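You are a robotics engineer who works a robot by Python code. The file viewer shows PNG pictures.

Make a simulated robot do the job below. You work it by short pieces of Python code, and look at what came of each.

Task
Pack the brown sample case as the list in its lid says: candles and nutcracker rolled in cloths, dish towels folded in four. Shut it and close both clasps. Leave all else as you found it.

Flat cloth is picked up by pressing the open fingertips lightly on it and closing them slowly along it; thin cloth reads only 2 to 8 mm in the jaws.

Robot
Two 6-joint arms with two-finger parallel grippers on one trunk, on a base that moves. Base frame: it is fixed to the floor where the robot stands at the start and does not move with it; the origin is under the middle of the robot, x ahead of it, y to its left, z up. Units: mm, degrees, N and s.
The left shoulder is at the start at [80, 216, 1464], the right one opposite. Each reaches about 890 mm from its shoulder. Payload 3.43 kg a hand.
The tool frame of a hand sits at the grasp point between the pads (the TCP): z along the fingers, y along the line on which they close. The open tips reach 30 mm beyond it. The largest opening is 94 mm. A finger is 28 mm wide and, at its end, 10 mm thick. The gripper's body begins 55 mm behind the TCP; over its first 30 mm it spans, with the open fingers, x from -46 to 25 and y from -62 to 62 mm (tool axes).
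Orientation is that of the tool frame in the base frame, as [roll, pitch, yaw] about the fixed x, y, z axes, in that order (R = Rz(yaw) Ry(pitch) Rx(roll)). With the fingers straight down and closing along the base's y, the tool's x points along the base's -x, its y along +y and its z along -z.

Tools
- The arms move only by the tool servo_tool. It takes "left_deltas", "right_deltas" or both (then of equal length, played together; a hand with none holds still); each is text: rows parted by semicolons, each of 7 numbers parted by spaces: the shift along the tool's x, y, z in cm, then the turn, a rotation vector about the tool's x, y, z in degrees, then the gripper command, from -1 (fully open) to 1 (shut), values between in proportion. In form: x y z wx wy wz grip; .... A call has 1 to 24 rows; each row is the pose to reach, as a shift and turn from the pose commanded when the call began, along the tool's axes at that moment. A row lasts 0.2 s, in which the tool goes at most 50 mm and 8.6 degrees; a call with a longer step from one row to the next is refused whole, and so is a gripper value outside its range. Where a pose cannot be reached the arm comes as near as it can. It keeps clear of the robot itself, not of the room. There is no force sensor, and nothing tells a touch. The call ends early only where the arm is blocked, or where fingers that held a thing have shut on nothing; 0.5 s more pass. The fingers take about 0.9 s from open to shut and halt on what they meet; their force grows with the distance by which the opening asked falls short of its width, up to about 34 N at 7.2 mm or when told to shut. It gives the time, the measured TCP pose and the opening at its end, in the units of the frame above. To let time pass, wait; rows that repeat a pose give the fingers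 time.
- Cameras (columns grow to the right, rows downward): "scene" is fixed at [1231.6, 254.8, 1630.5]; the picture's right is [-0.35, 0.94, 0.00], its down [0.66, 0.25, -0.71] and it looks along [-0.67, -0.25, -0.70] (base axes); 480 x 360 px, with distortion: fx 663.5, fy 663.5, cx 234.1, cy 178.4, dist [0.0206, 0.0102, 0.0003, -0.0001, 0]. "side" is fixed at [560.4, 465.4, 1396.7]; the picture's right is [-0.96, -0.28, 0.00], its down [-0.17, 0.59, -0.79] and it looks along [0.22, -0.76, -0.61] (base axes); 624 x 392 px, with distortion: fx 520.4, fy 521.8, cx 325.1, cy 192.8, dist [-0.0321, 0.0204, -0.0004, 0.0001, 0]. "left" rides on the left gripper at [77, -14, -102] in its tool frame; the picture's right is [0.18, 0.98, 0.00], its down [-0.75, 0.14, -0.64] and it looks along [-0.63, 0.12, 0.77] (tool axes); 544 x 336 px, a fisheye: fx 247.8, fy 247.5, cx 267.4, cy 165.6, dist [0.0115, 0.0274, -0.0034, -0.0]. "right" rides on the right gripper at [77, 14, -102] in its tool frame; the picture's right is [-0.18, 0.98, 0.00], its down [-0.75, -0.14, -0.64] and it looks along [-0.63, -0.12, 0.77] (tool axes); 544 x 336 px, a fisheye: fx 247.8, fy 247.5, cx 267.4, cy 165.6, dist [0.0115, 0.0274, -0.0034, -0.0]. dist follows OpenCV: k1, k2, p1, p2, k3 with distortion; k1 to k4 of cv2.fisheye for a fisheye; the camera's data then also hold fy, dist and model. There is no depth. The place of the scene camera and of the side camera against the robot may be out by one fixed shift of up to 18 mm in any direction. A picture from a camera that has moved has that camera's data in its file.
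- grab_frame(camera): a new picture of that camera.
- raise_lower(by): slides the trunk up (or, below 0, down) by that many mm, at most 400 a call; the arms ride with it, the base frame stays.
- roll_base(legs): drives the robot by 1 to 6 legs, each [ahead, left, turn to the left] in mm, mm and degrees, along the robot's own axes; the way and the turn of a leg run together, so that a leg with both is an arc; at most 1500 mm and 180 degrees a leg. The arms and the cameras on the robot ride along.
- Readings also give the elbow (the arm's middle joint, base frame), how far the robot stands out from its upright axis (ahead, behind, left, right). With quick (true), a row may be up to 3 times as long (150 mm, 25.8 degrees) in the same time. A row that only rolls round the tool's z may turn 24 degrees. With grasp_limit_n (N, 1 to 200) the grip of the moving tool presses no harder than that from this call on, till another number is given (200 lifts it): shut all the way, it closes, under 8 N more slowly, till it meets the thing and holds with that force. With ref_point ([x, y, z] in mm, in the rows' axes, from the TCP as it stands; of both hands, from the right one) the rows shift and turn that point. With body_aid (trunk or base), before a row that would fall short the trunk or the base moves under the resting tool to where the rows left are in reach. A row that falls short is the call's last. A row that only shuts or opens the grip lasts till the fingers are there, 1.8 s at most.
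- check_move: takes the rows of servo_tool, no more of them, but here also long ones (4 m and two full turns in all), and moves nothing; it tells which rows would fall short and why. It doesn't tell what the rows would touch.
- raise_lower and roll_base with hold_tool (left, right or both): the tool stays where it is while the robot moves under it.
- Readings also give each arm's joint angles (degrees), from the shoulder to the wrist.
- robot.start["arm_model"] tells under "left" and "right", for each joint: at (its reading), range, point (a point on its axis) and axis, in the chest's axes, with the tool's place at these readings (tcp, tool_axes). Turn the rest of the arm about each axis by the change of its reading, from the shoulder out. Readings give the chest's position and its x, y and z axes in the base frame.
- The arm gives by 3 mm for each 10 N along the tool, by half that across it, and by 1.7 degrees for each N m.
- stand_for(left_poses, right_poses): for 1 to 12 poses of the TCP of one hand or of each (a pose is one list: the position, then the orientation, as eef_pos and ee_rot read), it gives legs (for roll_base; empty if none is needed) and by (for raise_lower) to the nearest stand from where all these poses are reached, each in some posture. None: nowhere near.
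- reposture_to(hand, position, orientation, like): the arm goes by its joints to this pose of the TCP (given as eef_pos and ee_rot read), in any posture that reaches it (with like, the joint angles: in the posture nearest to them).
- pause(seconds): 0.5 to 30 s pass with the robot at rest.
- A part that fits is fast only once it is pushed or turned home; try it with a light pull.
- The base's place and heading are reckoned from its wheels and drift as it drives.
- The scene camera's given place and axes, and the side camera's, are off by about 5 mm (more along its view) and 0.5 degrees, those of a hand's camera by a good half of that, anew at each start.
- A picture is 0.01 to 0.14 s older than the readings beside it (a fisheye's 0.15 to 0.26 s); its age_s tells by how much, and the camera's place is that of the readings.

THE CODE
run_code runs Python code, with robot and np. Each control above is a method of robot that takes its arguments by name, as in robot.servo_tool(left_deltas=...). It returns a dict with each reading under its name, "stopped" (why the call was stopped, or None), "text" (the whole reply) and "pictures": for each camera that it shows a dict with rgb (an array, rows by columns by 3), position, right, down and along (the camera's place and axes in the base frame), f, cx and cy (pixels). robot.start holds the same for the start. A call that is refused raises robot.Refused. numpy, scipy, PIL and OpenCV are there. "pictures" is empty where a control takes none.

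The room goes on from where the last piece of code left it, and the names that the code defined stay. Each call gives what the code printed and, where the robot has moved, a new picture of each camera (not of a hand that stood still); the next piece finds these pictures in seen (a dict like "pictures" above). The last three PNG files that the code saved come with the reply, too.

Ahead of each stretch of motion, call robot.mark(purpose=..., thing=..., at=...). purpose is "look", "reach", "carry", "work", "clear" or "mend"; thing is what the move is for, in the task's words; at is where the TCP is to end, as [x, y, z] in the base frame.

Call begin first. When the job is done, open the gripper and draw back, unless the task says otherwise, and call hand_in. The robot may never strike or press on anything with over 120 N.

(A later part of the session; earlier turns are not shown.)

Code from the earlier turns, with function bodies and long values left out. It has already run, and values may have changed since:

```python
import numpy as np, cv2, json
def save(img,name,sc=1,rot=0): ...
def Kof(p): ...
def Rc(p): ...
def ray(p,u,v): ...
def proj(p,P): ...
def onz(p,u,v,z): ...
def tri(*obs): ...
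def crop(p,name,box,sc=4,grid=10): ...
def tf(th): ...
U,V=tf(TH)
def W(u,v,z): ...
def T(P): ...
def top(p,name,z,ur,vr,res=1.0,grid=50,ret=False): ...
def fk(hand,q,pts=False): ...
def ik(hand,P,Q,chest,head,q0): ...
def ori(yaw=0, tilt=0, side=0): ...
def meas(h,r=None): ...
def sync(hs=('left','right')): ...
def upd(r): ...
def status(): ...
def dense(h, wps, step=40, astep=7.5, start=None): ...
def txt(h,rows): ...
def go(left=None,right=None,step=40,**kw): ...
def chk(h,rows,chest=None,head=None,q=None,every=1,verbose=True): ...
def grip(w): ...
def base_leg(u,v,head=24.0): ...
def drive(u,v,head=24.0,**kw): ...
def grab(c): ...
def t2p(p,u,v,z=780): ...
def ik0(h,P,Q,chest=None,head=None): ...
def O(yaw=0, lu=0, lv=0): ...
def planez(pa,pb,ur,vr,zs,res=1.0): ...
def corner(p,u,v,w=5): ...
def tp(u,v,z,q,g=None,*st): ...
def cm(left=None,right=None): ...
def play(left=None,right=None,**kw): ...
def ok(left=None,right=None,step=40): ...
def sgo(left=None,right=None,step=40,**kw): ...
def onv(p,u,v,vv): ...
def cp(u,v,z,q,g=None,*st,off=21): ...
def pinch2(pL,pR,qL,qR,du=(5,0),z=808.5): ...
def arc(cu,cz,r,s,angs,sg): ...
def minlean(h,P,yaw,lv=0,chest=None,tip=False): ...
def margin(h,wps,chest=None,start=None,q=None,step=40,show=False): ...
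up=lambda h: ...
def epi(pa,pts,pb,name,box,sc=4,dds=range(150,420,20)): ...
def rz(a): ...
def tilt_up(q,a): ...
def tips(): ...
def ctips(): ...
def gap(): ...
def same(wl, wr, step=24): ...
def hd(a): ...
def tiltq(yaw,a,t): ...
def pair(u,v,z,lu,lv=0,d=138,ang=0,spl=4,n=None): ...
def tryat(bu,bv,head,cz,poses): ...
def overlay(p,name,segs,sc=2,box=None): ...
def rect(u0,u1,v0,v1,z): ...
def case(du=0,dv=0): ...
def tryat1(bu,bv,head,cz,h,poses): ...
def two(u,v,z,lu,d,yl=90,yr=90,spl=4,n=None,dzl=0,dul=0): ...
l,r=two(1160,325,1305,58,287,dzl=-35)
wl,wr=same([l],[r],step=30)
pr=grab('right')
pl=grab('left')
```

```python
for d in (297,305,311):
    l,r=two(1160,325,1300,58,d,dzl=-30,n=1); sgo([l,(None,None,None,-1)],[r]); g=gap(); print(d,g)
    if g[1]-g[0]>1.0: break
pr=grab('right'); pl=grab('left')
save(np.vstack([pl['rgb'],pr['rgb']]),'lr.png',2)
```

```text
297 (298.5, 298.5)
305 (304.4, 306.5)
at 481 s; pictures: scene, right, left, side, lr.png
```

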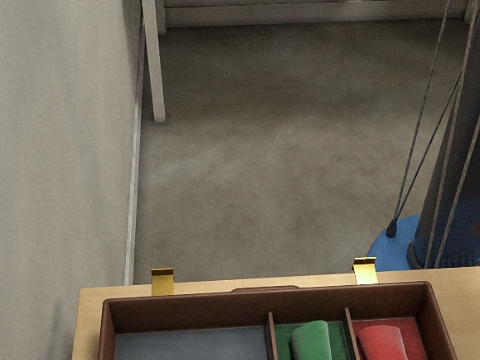

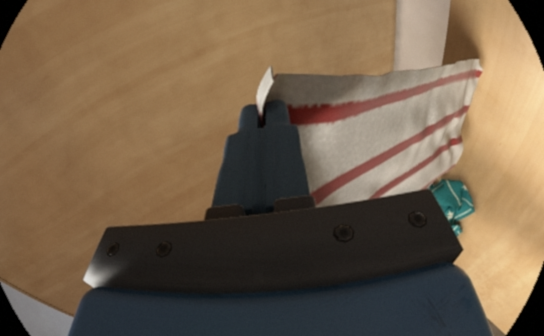

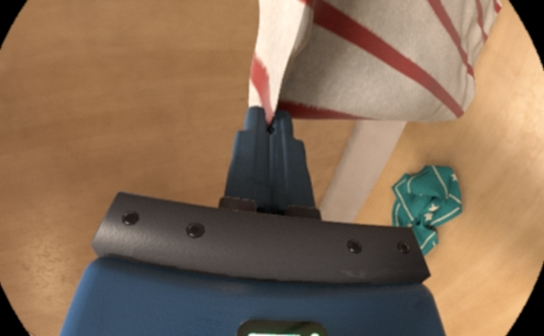

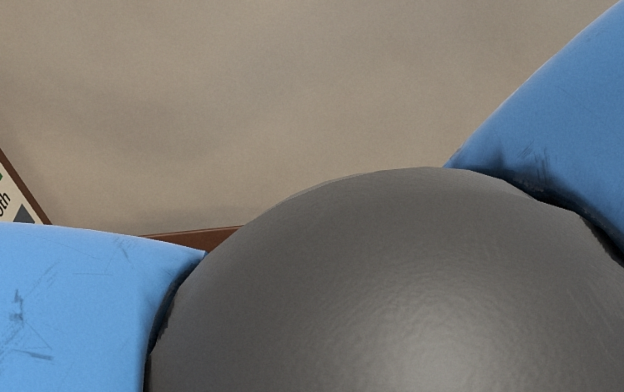

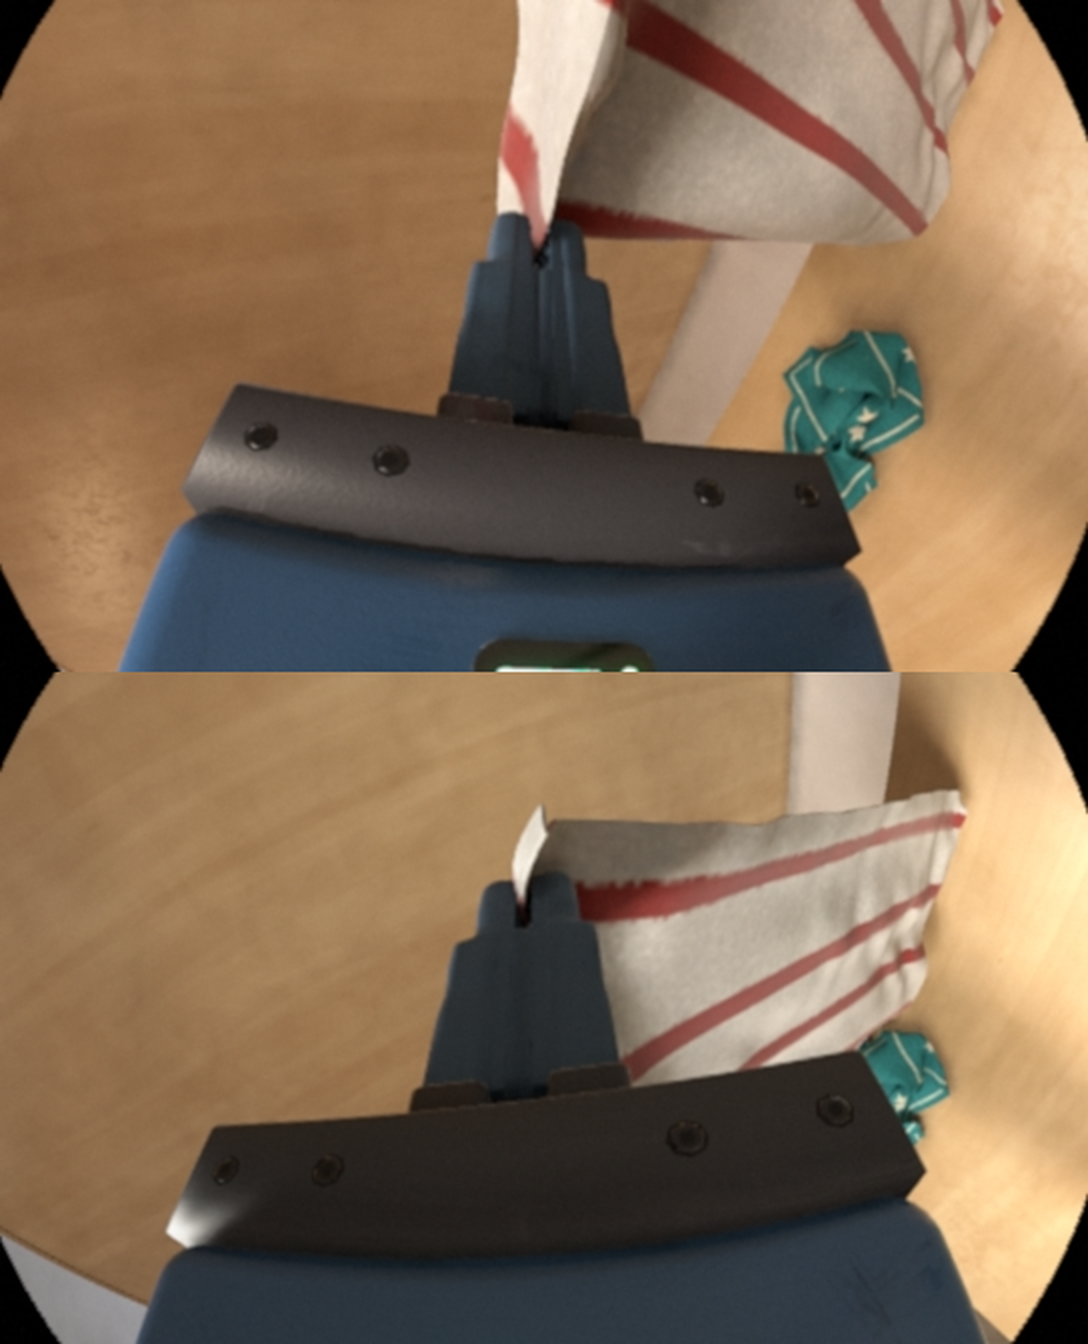

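```python
robot.mark(purpose='work',thing='white dish towel',at=W(650,175,822).tolist())
P=[two(1185,325,1262,58,301,dzl=-30),two(1180,325,1240,58,301,dzl=-30),two(1140,325,1220,55,301,dzl=-30),two(1070,325,1162,48,301,dzl=-28,dul=2),two(880,325,985,25,301,dzl=-20,dul=10),two(720,325,840,5,301,dzl=-10,dul=20),two(655,325,797,0,301,dzl=-2,dul=28)]
wl,wr=same([p[0] for p in P],[p[1] for p in P],step=30); print(margin('right',wr),margin('left',wl))
sgo(wl,wr); status(); print(gap())
pr=grab('right'); pl=grab('left')
save(np.vstack([pl['rgb'],pr['rgb']]),'lr.png',2)
```

```text
{'n': 27, 'err': np.float64(0.0), 'j4': (np.float64(58.2), np.float64(95.0)), 'j6': (np.float64(-80.6), np.float64(-50.5)), 'j5': (np.float64(-0.2), np.float64(4.0)), 'j7': (np.float64(-87.4), np.float64(-80.6)), 'end': [-10.2, -7.5, 0.0, 84.7, 4.0, -76.5, -80.6]} {'n': 27, 'err': np.float64(0.0), 'j4': (np.float64(55.1), np.float64(89.8)), 'j6': (np.float64(-77.7), np.float64(-46.1)), 'j5': (np.float64(0.4), np.float64(4.1)), 'j7': (np.float64(91.9), np.float64(97.3)), 'end': [-8.4, -3.1, 0.0, 79.8, 4.1, -76.2, 97.3]}
left T [682.4 476.7 826.8] cmd [683.  477.6 824.4] rot err 0.6 w 3.4 q [-8.7, -3.6, 0.0, 80.8, 3.7, -76.2, 98.0]
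right T [652.7 173.1 828.4] cmd [655.  172.4 826.4] rot err 0.4 w 2.5 q [-10.4, -8.1, 0.0, 85.6, 4.2, -76.5, -80.6]
base T [287.3 318.4] head 24.1 chest z 1501.6 t 488.1 stopped None
(301.0, 302.3)
at 488 s; pictures: scene, right, left, side, lr.png
```

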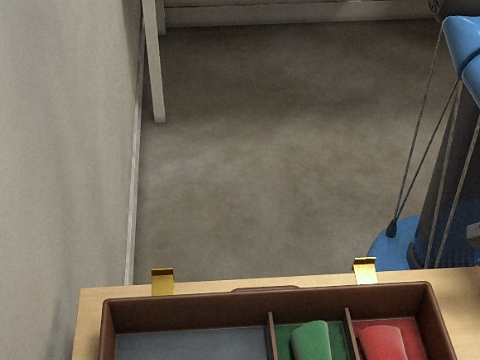

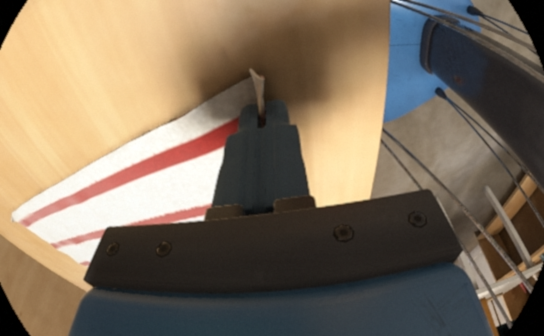

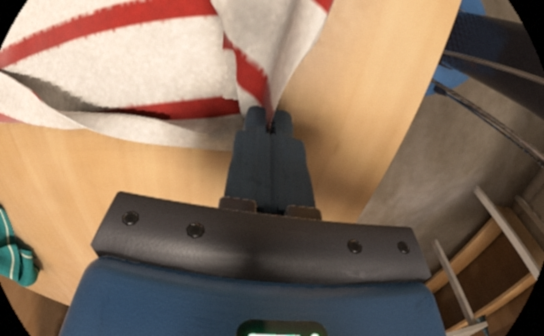

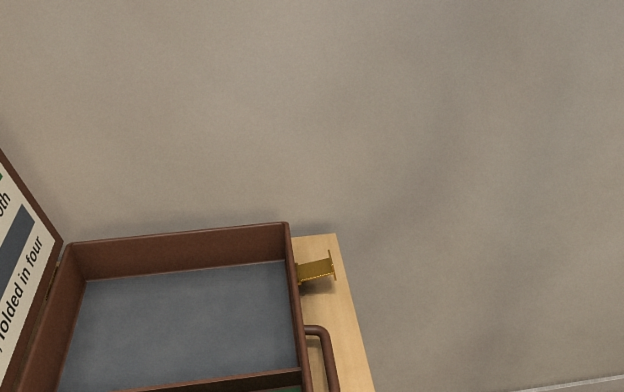

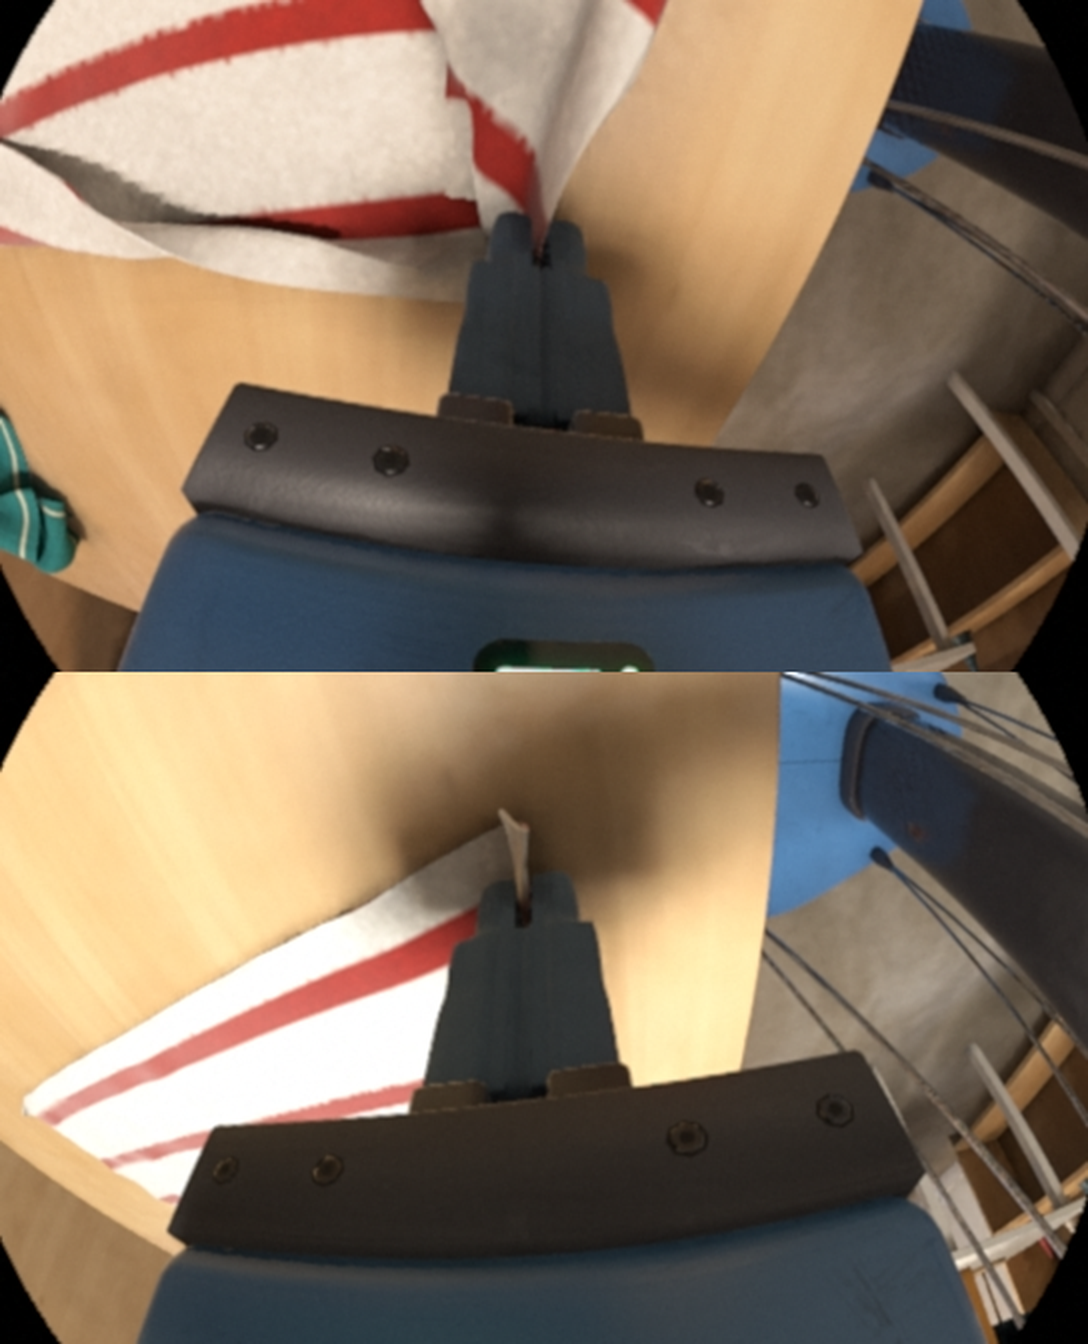

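```python
robot.mark(purpose='clear',thing='white dish towel',at=W(820,170,960).tolist())
wl=[tp(676,476,792,O(90,0,-4),grip(30),-3),tp(655,476,800,O(90,0,-4),grip(60),-2),tp(660,480,860,O(70,0,-4),grip(60),-3),tp(820,500,950,O(-90,10,0),grip(50),-22)]
wr=[tp(648,174,790,O(90,0,4),grip(30),-3),tp(628,174,796,O(90,0,4),grip(60),-2),tp(635,174,860,O(90,0,4),grip(60),-3),tp(820,160,950,O(90,10,0),grip(50),-12)]
print(margin('right',wr),margin('left',wl))
sgo(wl,wr); status()
pr=grab('right'); pl=grab('left')
top(pl,'lt.png',784,(570,1150),(110,560),res=0.6); top(pr,'rt.png',784,(570,1150),(110,560),res=0.6)
```

```text
{'n': 20, 'err': np.float64(0.0), 'j4': (np.float64(83.8), np.float64(101.2)), 'j6': (np.float64(-92.3), np.float64(-75.1)), 'j5': (np.float64(-1.3), np.float64(4.1)), 'j7': (np.float64(-82.7), np.float64(-79.2)), 'end': [-7.4, 9.5, 0.0, 92.6, -1.3, -92.2, -82.7]} {'n': 30, 'err': np.float64(0.0), 'j4': (np.float64(79.8), np.float64(97.9)), 'j6': (np.float64(-93.5), np.float64(-75.6)), 'j5': (np.float64(-3.4), np.float64(4.1)), 'j7': (np.float64(-85.0), np.float64(98.0)), 'end': [-5.3, 9.3, 0.0, 92.8, -0.9, -92.2, -85.0]}
30 rows; left hand would fall short: row 24 (row 24: joint 6 at its end (1 is at the shoulder); short by 2.0 mm and 99.0 degrees; another posture of the arm reaches the last pose; with body_aid the robot looks for a place from which the rows are in reach)
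Traceback (most recent call last):
  File "code157", line 5, in <module>
    sgo(wl,wr); status()
    ~~~^^^^^^^
  File "code30", line 25, in sgo
    if not ok(left,right,step): raise RuntimeError('not in reach; nothing moved')
                                ^^^^^^^^^^^^^^^^^^^^^^^^^^^^^^^^^^^^^^^^^^^^^^^^^
RuntimeError: not in reach; nothing moved
at 488 s; pictures: scene, side
```

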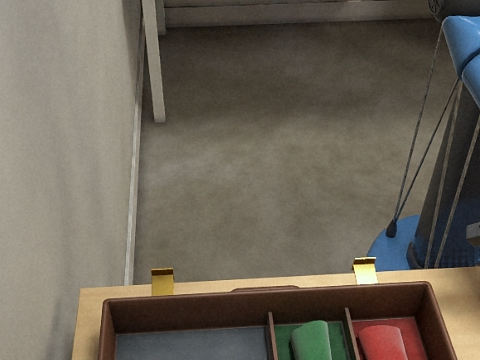

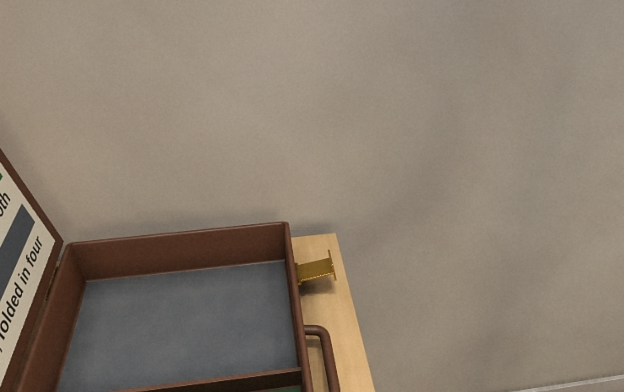

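```python
wl=[tp(676,476,792,O(90,0,-4),grip(30),-3),tp(655,476,800,O(90,0,-4),grip(60),-2),tp(660,480,860,O(70,0,-4),grip(60),-3),tp(730,490,905,O(0,4,-2),grip(55),-10)]
sgo(wl,wr[:3]+[tp(730,168,905,O(90,5,2),grip(55),-10)])
sgo([tp(820,500,950,O(-90,10,0),grip(50),-13)],[tp(820,160,950,O(90,10,0),grip(50),-8)]); status()
pr=grab('right'); pl=grab('left')
top(pl,'lt.png',784,(570,1150),(110,560),res=0.6); top(pr,'rt.png',784,(570,1150),(110,560),res=0.6)
```

```text
left T [814.1 500.  979.4] cmd [814.9 500.  979.1] rot err 0.1 w 51.0 q [-5.3, 9.1, 0.0, 93.3, -0.9, -92.4, -85.0]
right T [814.5 160.9 980. ] cmd [814.9 160.  979.1] rot err 0.2 w 50.9 q [-7.4, 9.4, 0.0, 93.0, -1.1, -92.6, -82.7]
base T [287.3 318.4] head 24.1 chest z 1501.5 t 496.5 stopped None
at 497 s; pictures: scene, right, left, side, lt.png, rt.png
```

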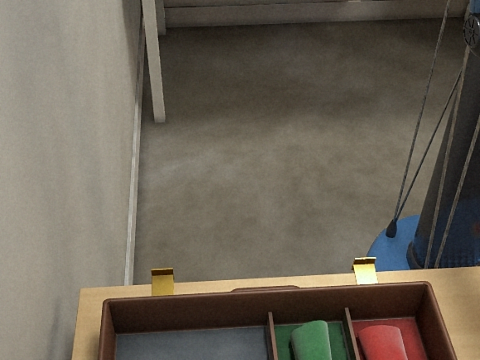

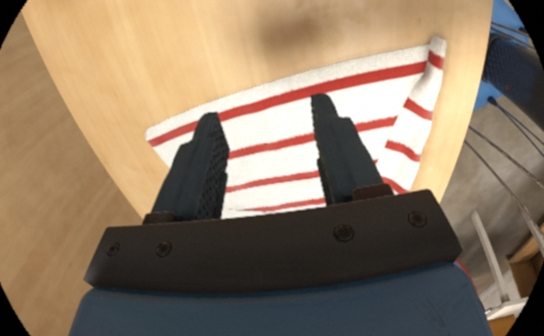

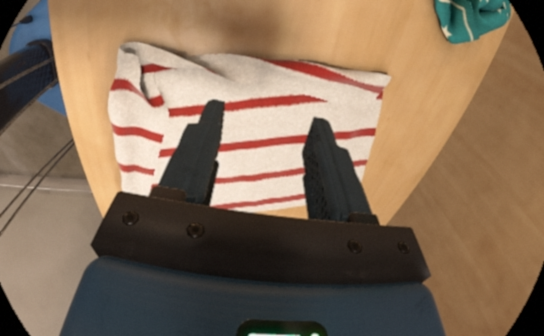

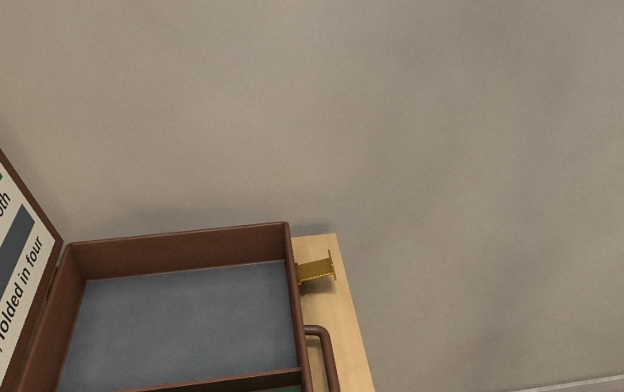

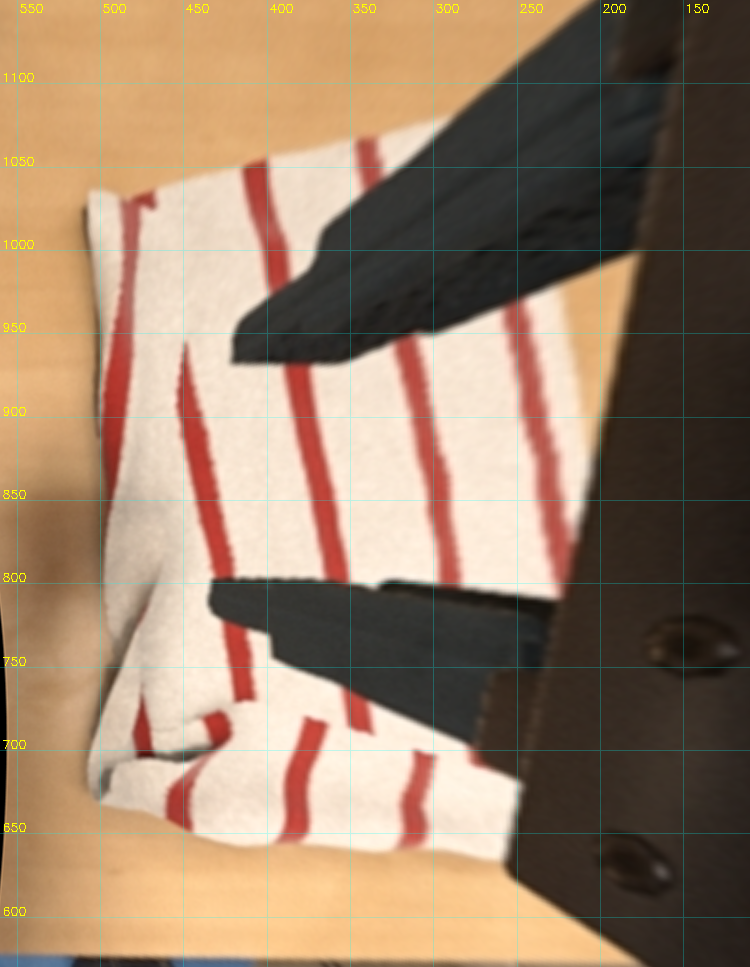

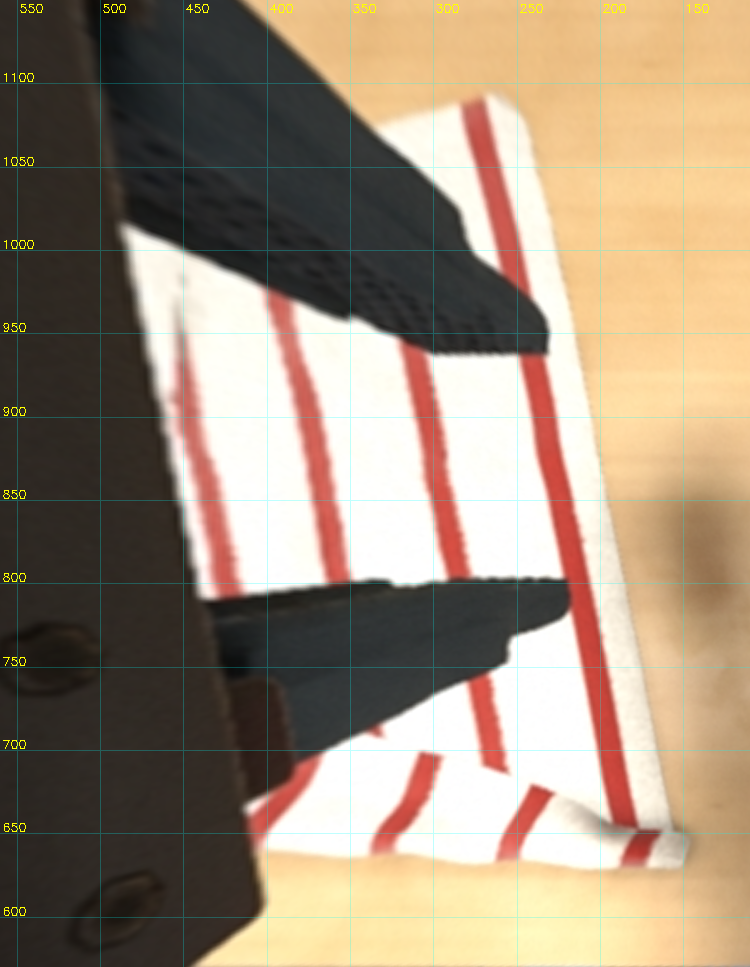

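```python
robot.mark(purpose='reach',thing='white dish towel',at=W(847,224,850).tolist())
upd(robot.raise_lower(by=-105)); sync()
qR=O(102); qL=O(-78)
sgo([tp(789,452,825,qL,grip(38),-3),(None,None,None,-1)],[tp(847,224,825,qR,grip(38),-3)]); status()
pr=grab('right'); pl=grab('left')
top(pl,'lt.png',786,(660,1060),(380,560),res=0.4,grid=20); top(pr,'rt.png',783,(700,1120),(160,340),res=0.4,grid=20)
crop(pl,'lc.png',(100,0,460,200),sc=3,grid=20)
```

```text
left T [788.  452.  854.7] cmd [789.  452.  854.5] rot err 0.5 w 37.6 q [-11.7, 11.4, 0.0, 87.1, -0.3, -98.4, -66.8]
right T [847.  223.3 853.9] cmd [847.  224.  854.5] rot err 0.2 w 37.9 q [-13.7, 22.5, 0.0, 71.1, -0.1, -93.5, -88.1]
base T [287.2 318.3] head 24.1 chest z 1397.0 t 499.7 stopped None
at 500 s; pictures: scene, right, left, side, lt.png, rt.png, lc.png
```

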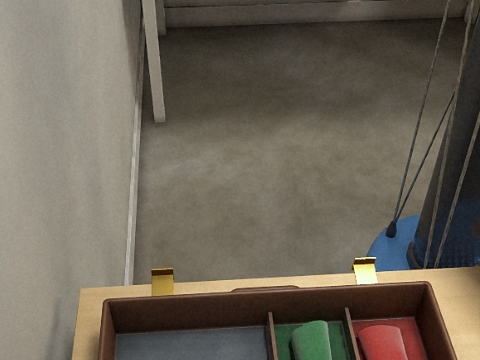

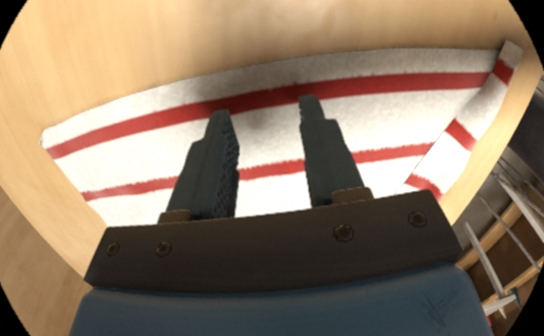

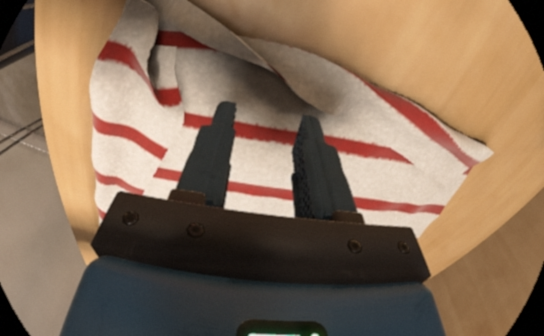

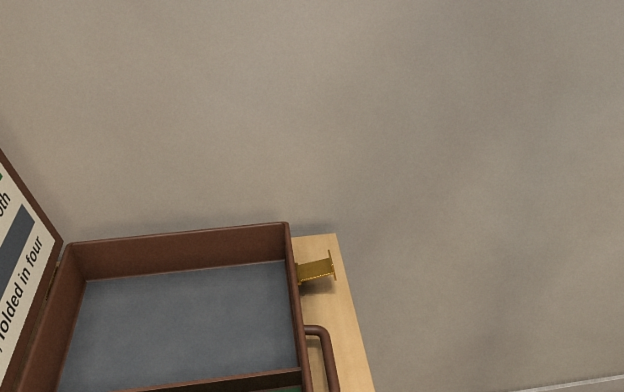

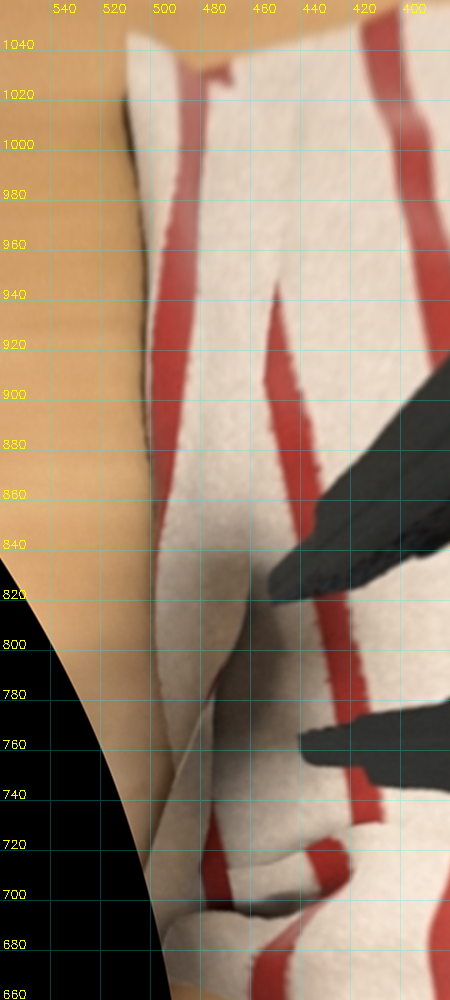

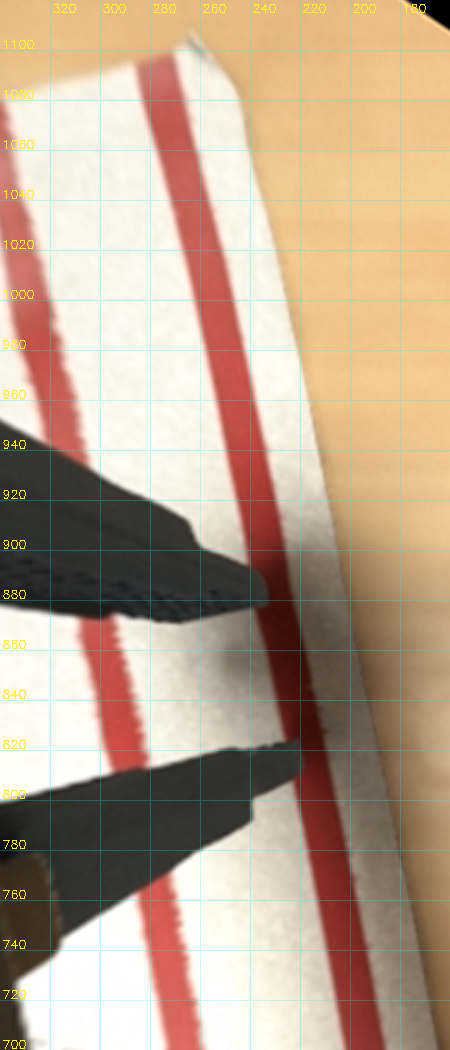

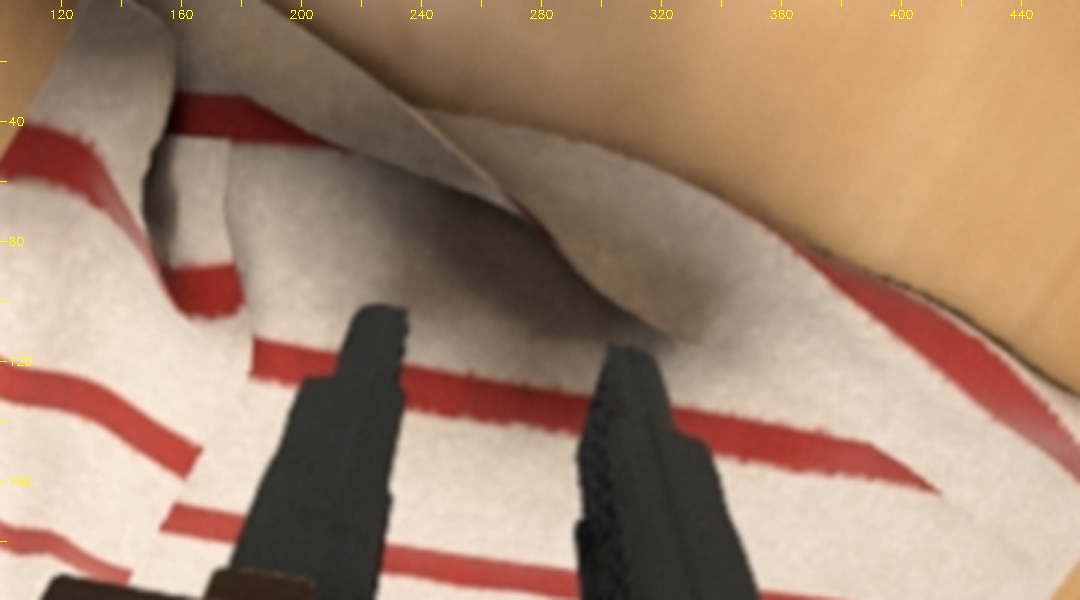

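```python
cR=np.array([852.,222.])
robot.mark(purpose='reach',thing='white dish towel',at=W(772,508,812).tolist())
wr=[tp(*cR,790,qR,grip(38),-2),tp(*cR,779.3,qR,None,-2),(None,None,None,-1),tp(*cR,779.3,qR,1,-7),(None,None,1,-1)]
wl=[tp(790,436,815,qL,grip(38),-4),tp(790,436,785.5,qL,None,-6),(None,None,None,-3),tp(771,508,785,qL,None,-6),(None,None,None,-1)]
sgo(wl,wr,grasp_limit_n=200); status()
pl=grab('left'); pr=grab('right')
top(pl,'lt.png',784,(660,960),(420,580),res=0.3,grid=20)
crop(pl,'lc.png',(60,20,480,220),sc=2,grid=20)
```

```text
left T [771.2 508.2 814.4] cmd [771.  508.  814.5] rot err 0.4 w 37.6 q [-4.4, 7.6, 0.0, 84.8, -0.3, -92.2, -73.6]
right T [852.9 222.2 811.5] cmd [852.  222.  808.8] rot err 0.5 w 0.0 q [-13.5, 24.8, 0.0, 59.7, -0.4, -84.5, -88.1]
base T [287.3 318.4] head 24.1 chest z 1397.0 t 505.5 stopped None
at 506 s; pictures: scene, right, left, side, lt.png, lc.png
```

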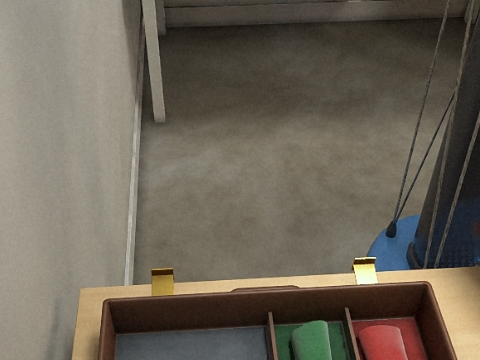

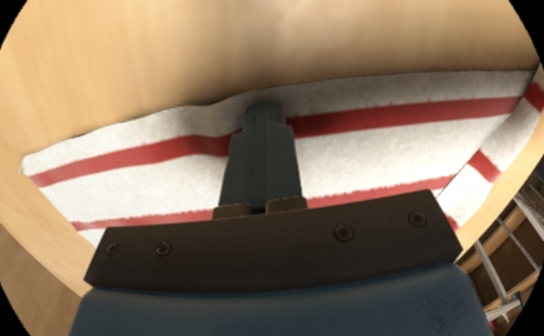

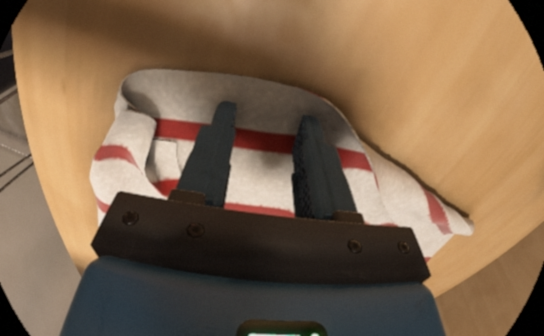

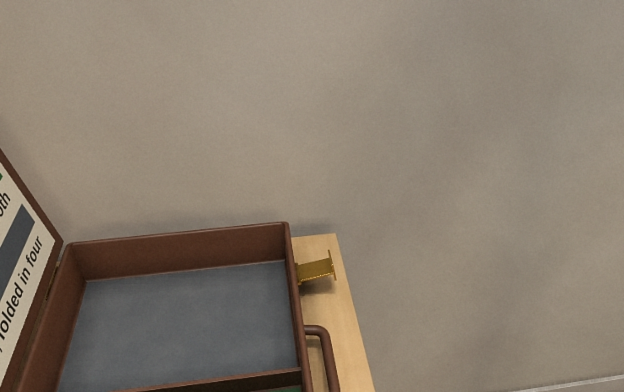

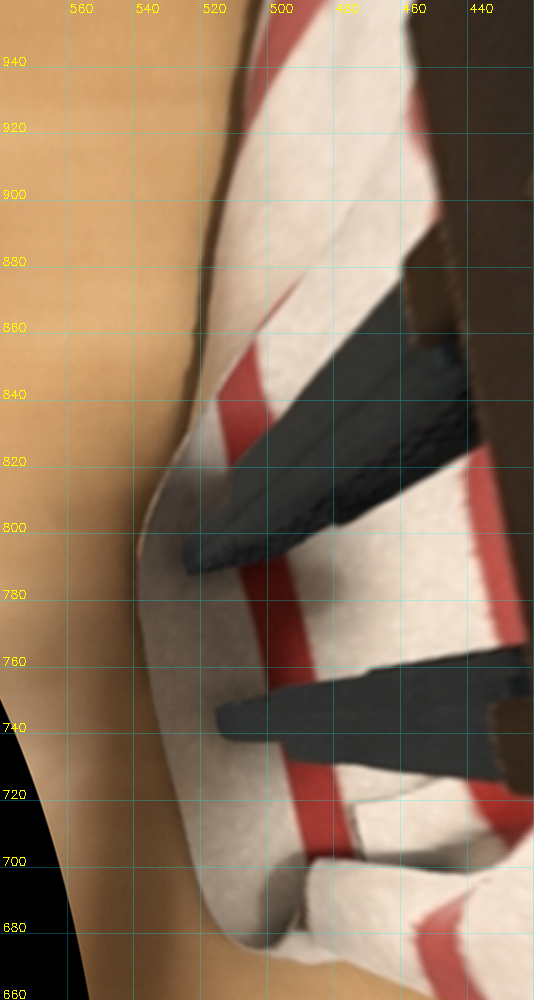

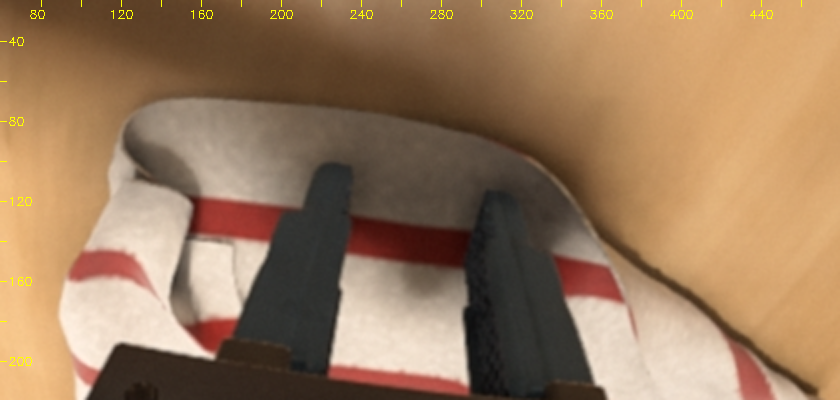

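```python
def tiltof(h):
    y=meas(h)[1][:,1]; s=np.sign(y@U) if abs(y@U)>abs(y@V) else np.sign(y@V)
    return round(float(np.degrees(np.arcsin(s*y[2]))),2)   # >0: the +U (or +V) finger is higher
print('tilt',tiltof('right'),tiltof('left'))
robot.mark(purpose='mend',thing='white dish towel',at=W(*cR,809).tolist())
a3=hd(12); cL=np.array([771.,510.])
qR=tiltq(102,a3,-0.8); qL=tiltq(-78,a3,-0.5)
sgo([(None,None,None,-4),tp(*cL,779.5,qL,None,-2),(None,None,None,-2)],[tp(*cR,779.8,O(102),grip(38),-5),tp(*cR,779.5,qR,None,-1),(None,None,None,-2)],grasp_limit_n=200); status()
print('tilt',tiltof('right'),tiltof('left'))
pr=grab('right'); crop(pr,'rc.png',(60,20,480,220),sc=2,grid=20)
```

```text
tilt 0.0 0.3
left T [771.9 509.9 811.9] cmd [771.3 510.1 809. ] rot err 0.1 w 37.5 q [-3.9, 8.2, 0.0, 83.6, 0.1, -92.2, -74.2]
right T [853.8 221.9 811.6] cmd [852.4 222.1 809. ] rot err 0.9 w 37.4 q [-13.4, 25.1, 0.0, 59.2, -0.1, -84.3, -88.2]
base T [287.3 318.3] head 24.1 chest z 1397.1 t 508.5 stopped None
tilt -0.0 -0.4
at 509 s; pictures: scene, right, side, rc.png
```

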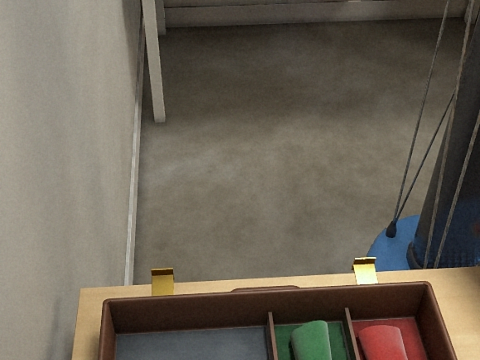

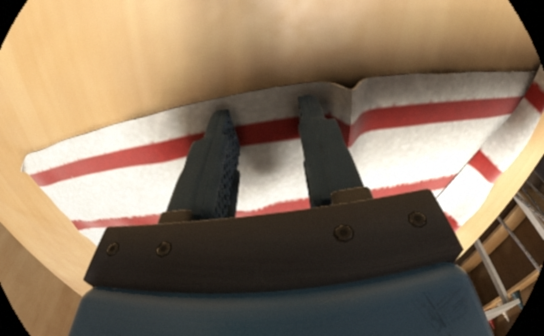

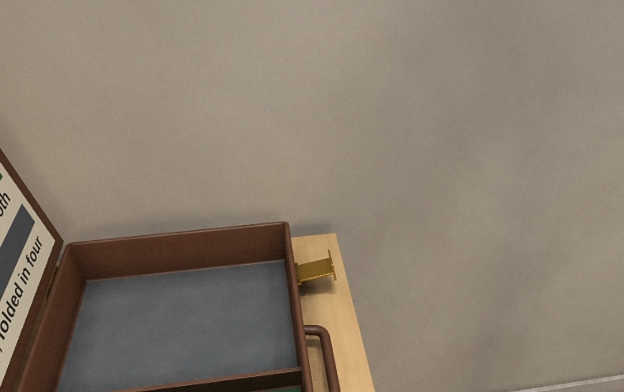

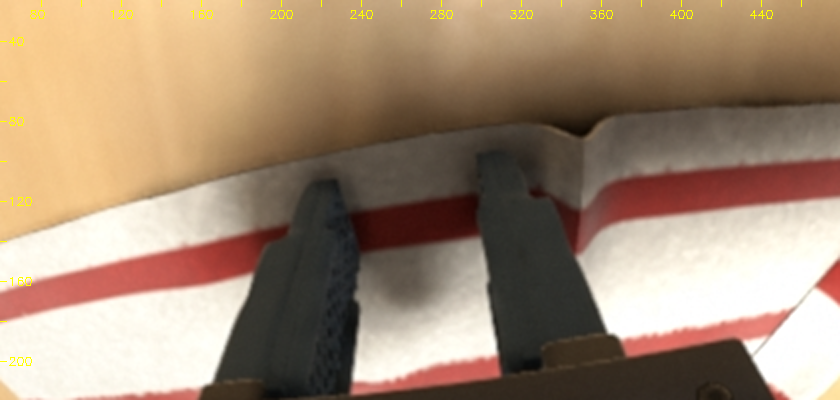

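```python
qR=tiltq(102,a3,-0.5); qL=tiltq(-78,a3,-0.3)
sgo([tp(*cL,778.6,qL,grip(38),-1),tp(*cL,778.6,qL,1,-8),(None,None,1,-2)],[tp(*cR,778.2,qR,grip(38),-1),tp(*cR,778.2,qR,1,-8),(None,None,1,-2)],grasp_limit_n=200); status()
pr=grab('right'); pl=grab('left'); save(np.vstack([pl['rgb'],pr['rgb']]),'lr.png',2)
```

```text
left T [772.2 509.9 811.8] cmd [771.2 510.  808.1] rot err 0.4 w 1.9 q [-3.9, 8.0, 0.0, 83.7, 0.1, -91.8, -74.5]
right T [853.1 221.9 811.5] cmd [852.3 222.1 807.7] rot err 0.4 w 2.5 q [-13.5, 25.2, 0.0, 59.0, -0.3, -84.5, -88.4]
base T [287.3 318.4] head 24.1 chest z 1397.0 t 512.1 stopped None
at 512 s; pictures: scene, right, left, side, lr.png
```

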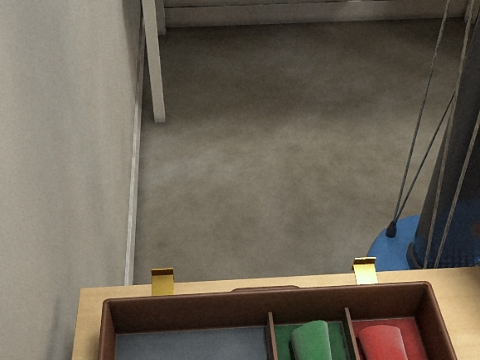

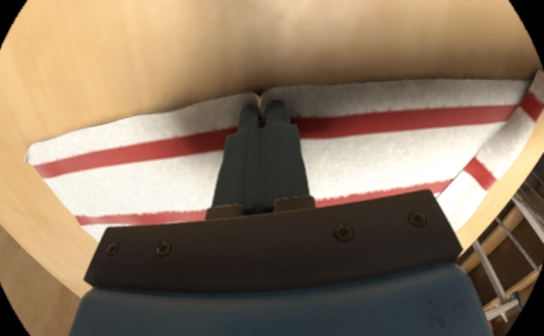

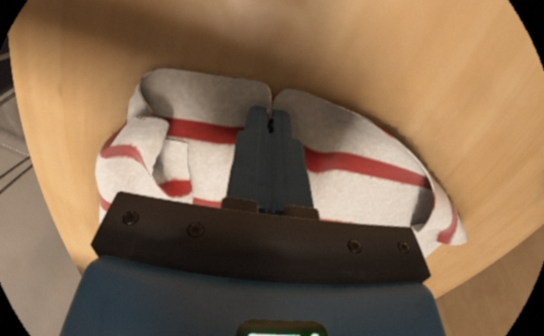

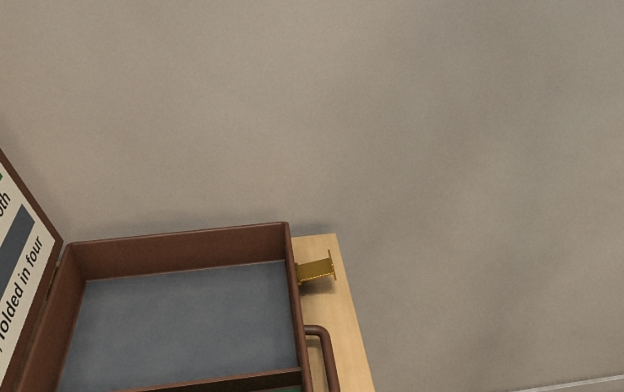

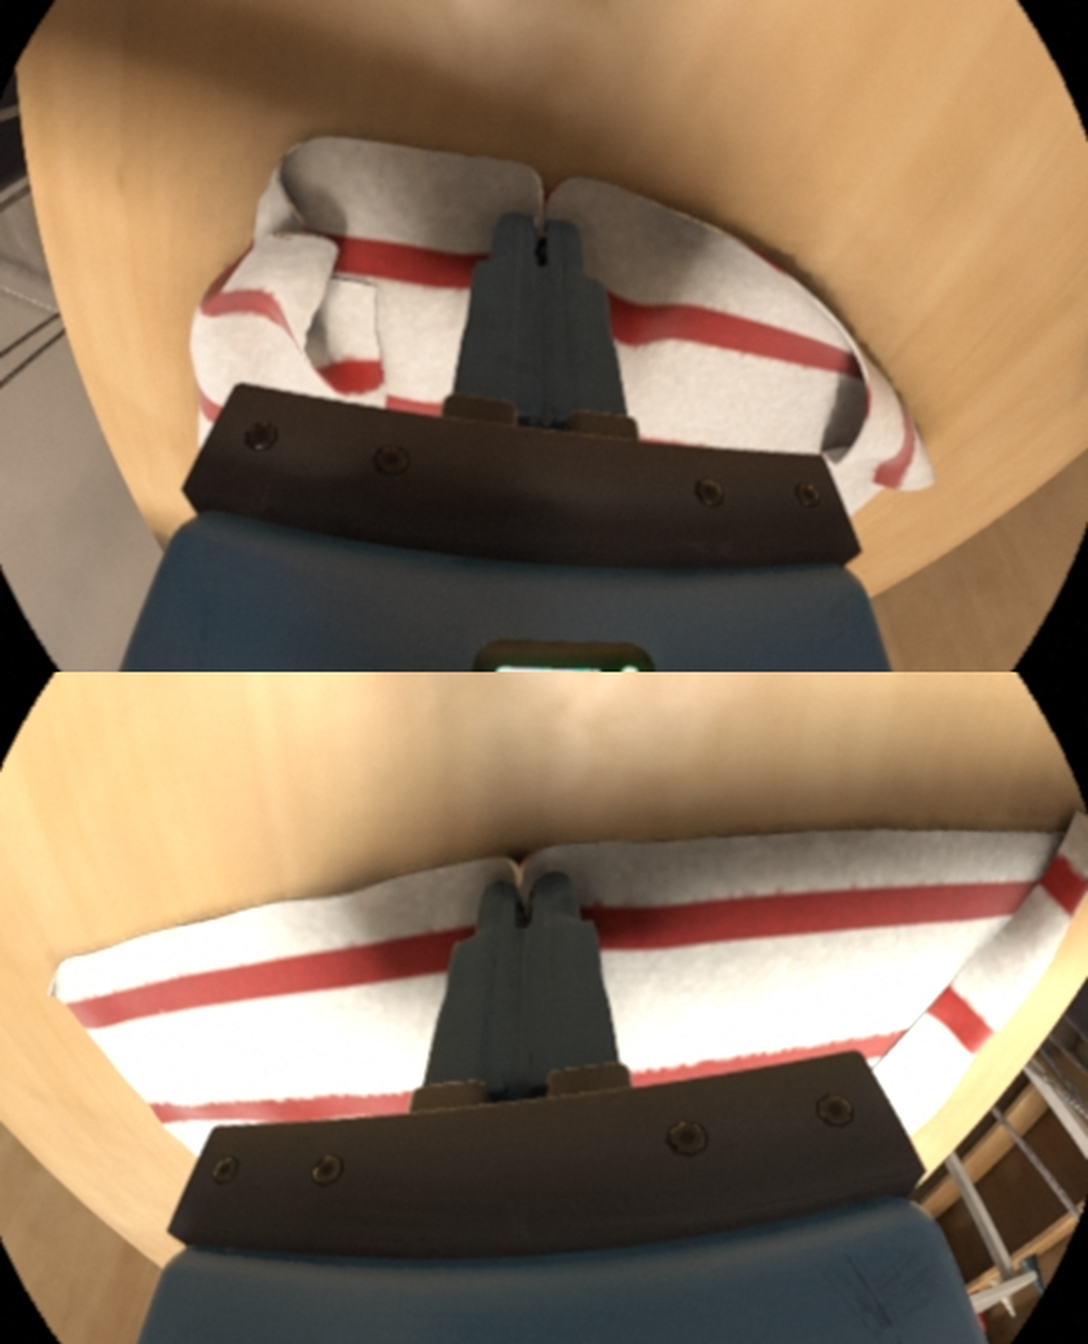

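```python
robot.mark(purpose='work',thing='white dish towel',at=W(820,220,1090).tolist())
P=[pair(812,366,830,0,0,d=299,ang=14,spl=0),pair(812,366,950,6,0,d=299,ang=8,spl=2),pair(815,366,1060,26,0,d=300,ang=0,spl=3)]
wl,wr=same([p[0] for p in P],[p[1] for p in P],step=26); print(margin('right',wr),margin('left',wl))
sgo(wl+[(None,None,None,-2)],wr); status(); print(gap())
pr=grab('right'); pl=grab('left'); save(np.vstack([pl['rgb'],pr['rgb']]),'lr.png',2)
```

```text
{'n': 12, 'err': np.float64(0.0), 'j4': (np.float64(65.1), np.float64(125.2)), 'j6': (np.float64(-113.2), np.float64(-89.3)), 'j5': (np.float64(-4.3), np.float64(0.6)), 'j7': (np.float64(-90.6), np.float64(-77.5)), 'end': [-15.7, 13.9, 0.0, 125.2, -4.3, -113.2, -77.5]} {'n': 12, 'err': np.float64(0.7), 'j4': (np.float64(87.4), np.float64(127.6)), 'j6': (np.float64(-115.0), np.float64(-95.9)), 'j5': (np.float64(-0.0), np.float64(2.6)), 'j7': (np.float64(-87.6), np.float64(-72.3)), 'end': [-1.6, 12.3, 0.0, 127.6, 2.6, -113.9, -87.6]}
left T [ 802.3  517.3 1085.8] cmd [ 802.1  517.5 1086.5] rot err 0.1 w 1.9 q [-1.6, 12.1, 0.0, 128.0, 2.5, -113.9, -87.6]
right T [ 801.7  214.2 1086.1] cmd [ 802.1  214.5 1086.5] rot err 0.1 w 2.5 q [-15.8, 13.7, 0.0, 125.6, -4.4, -113.4, -77.6]
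base T [287.3 318.4] head 24.1 chest z 1397.0 t 515.5 stopped None
(300.0, 300.0)
at 517 s; pictures: scene, right, left, side, lr.png
```

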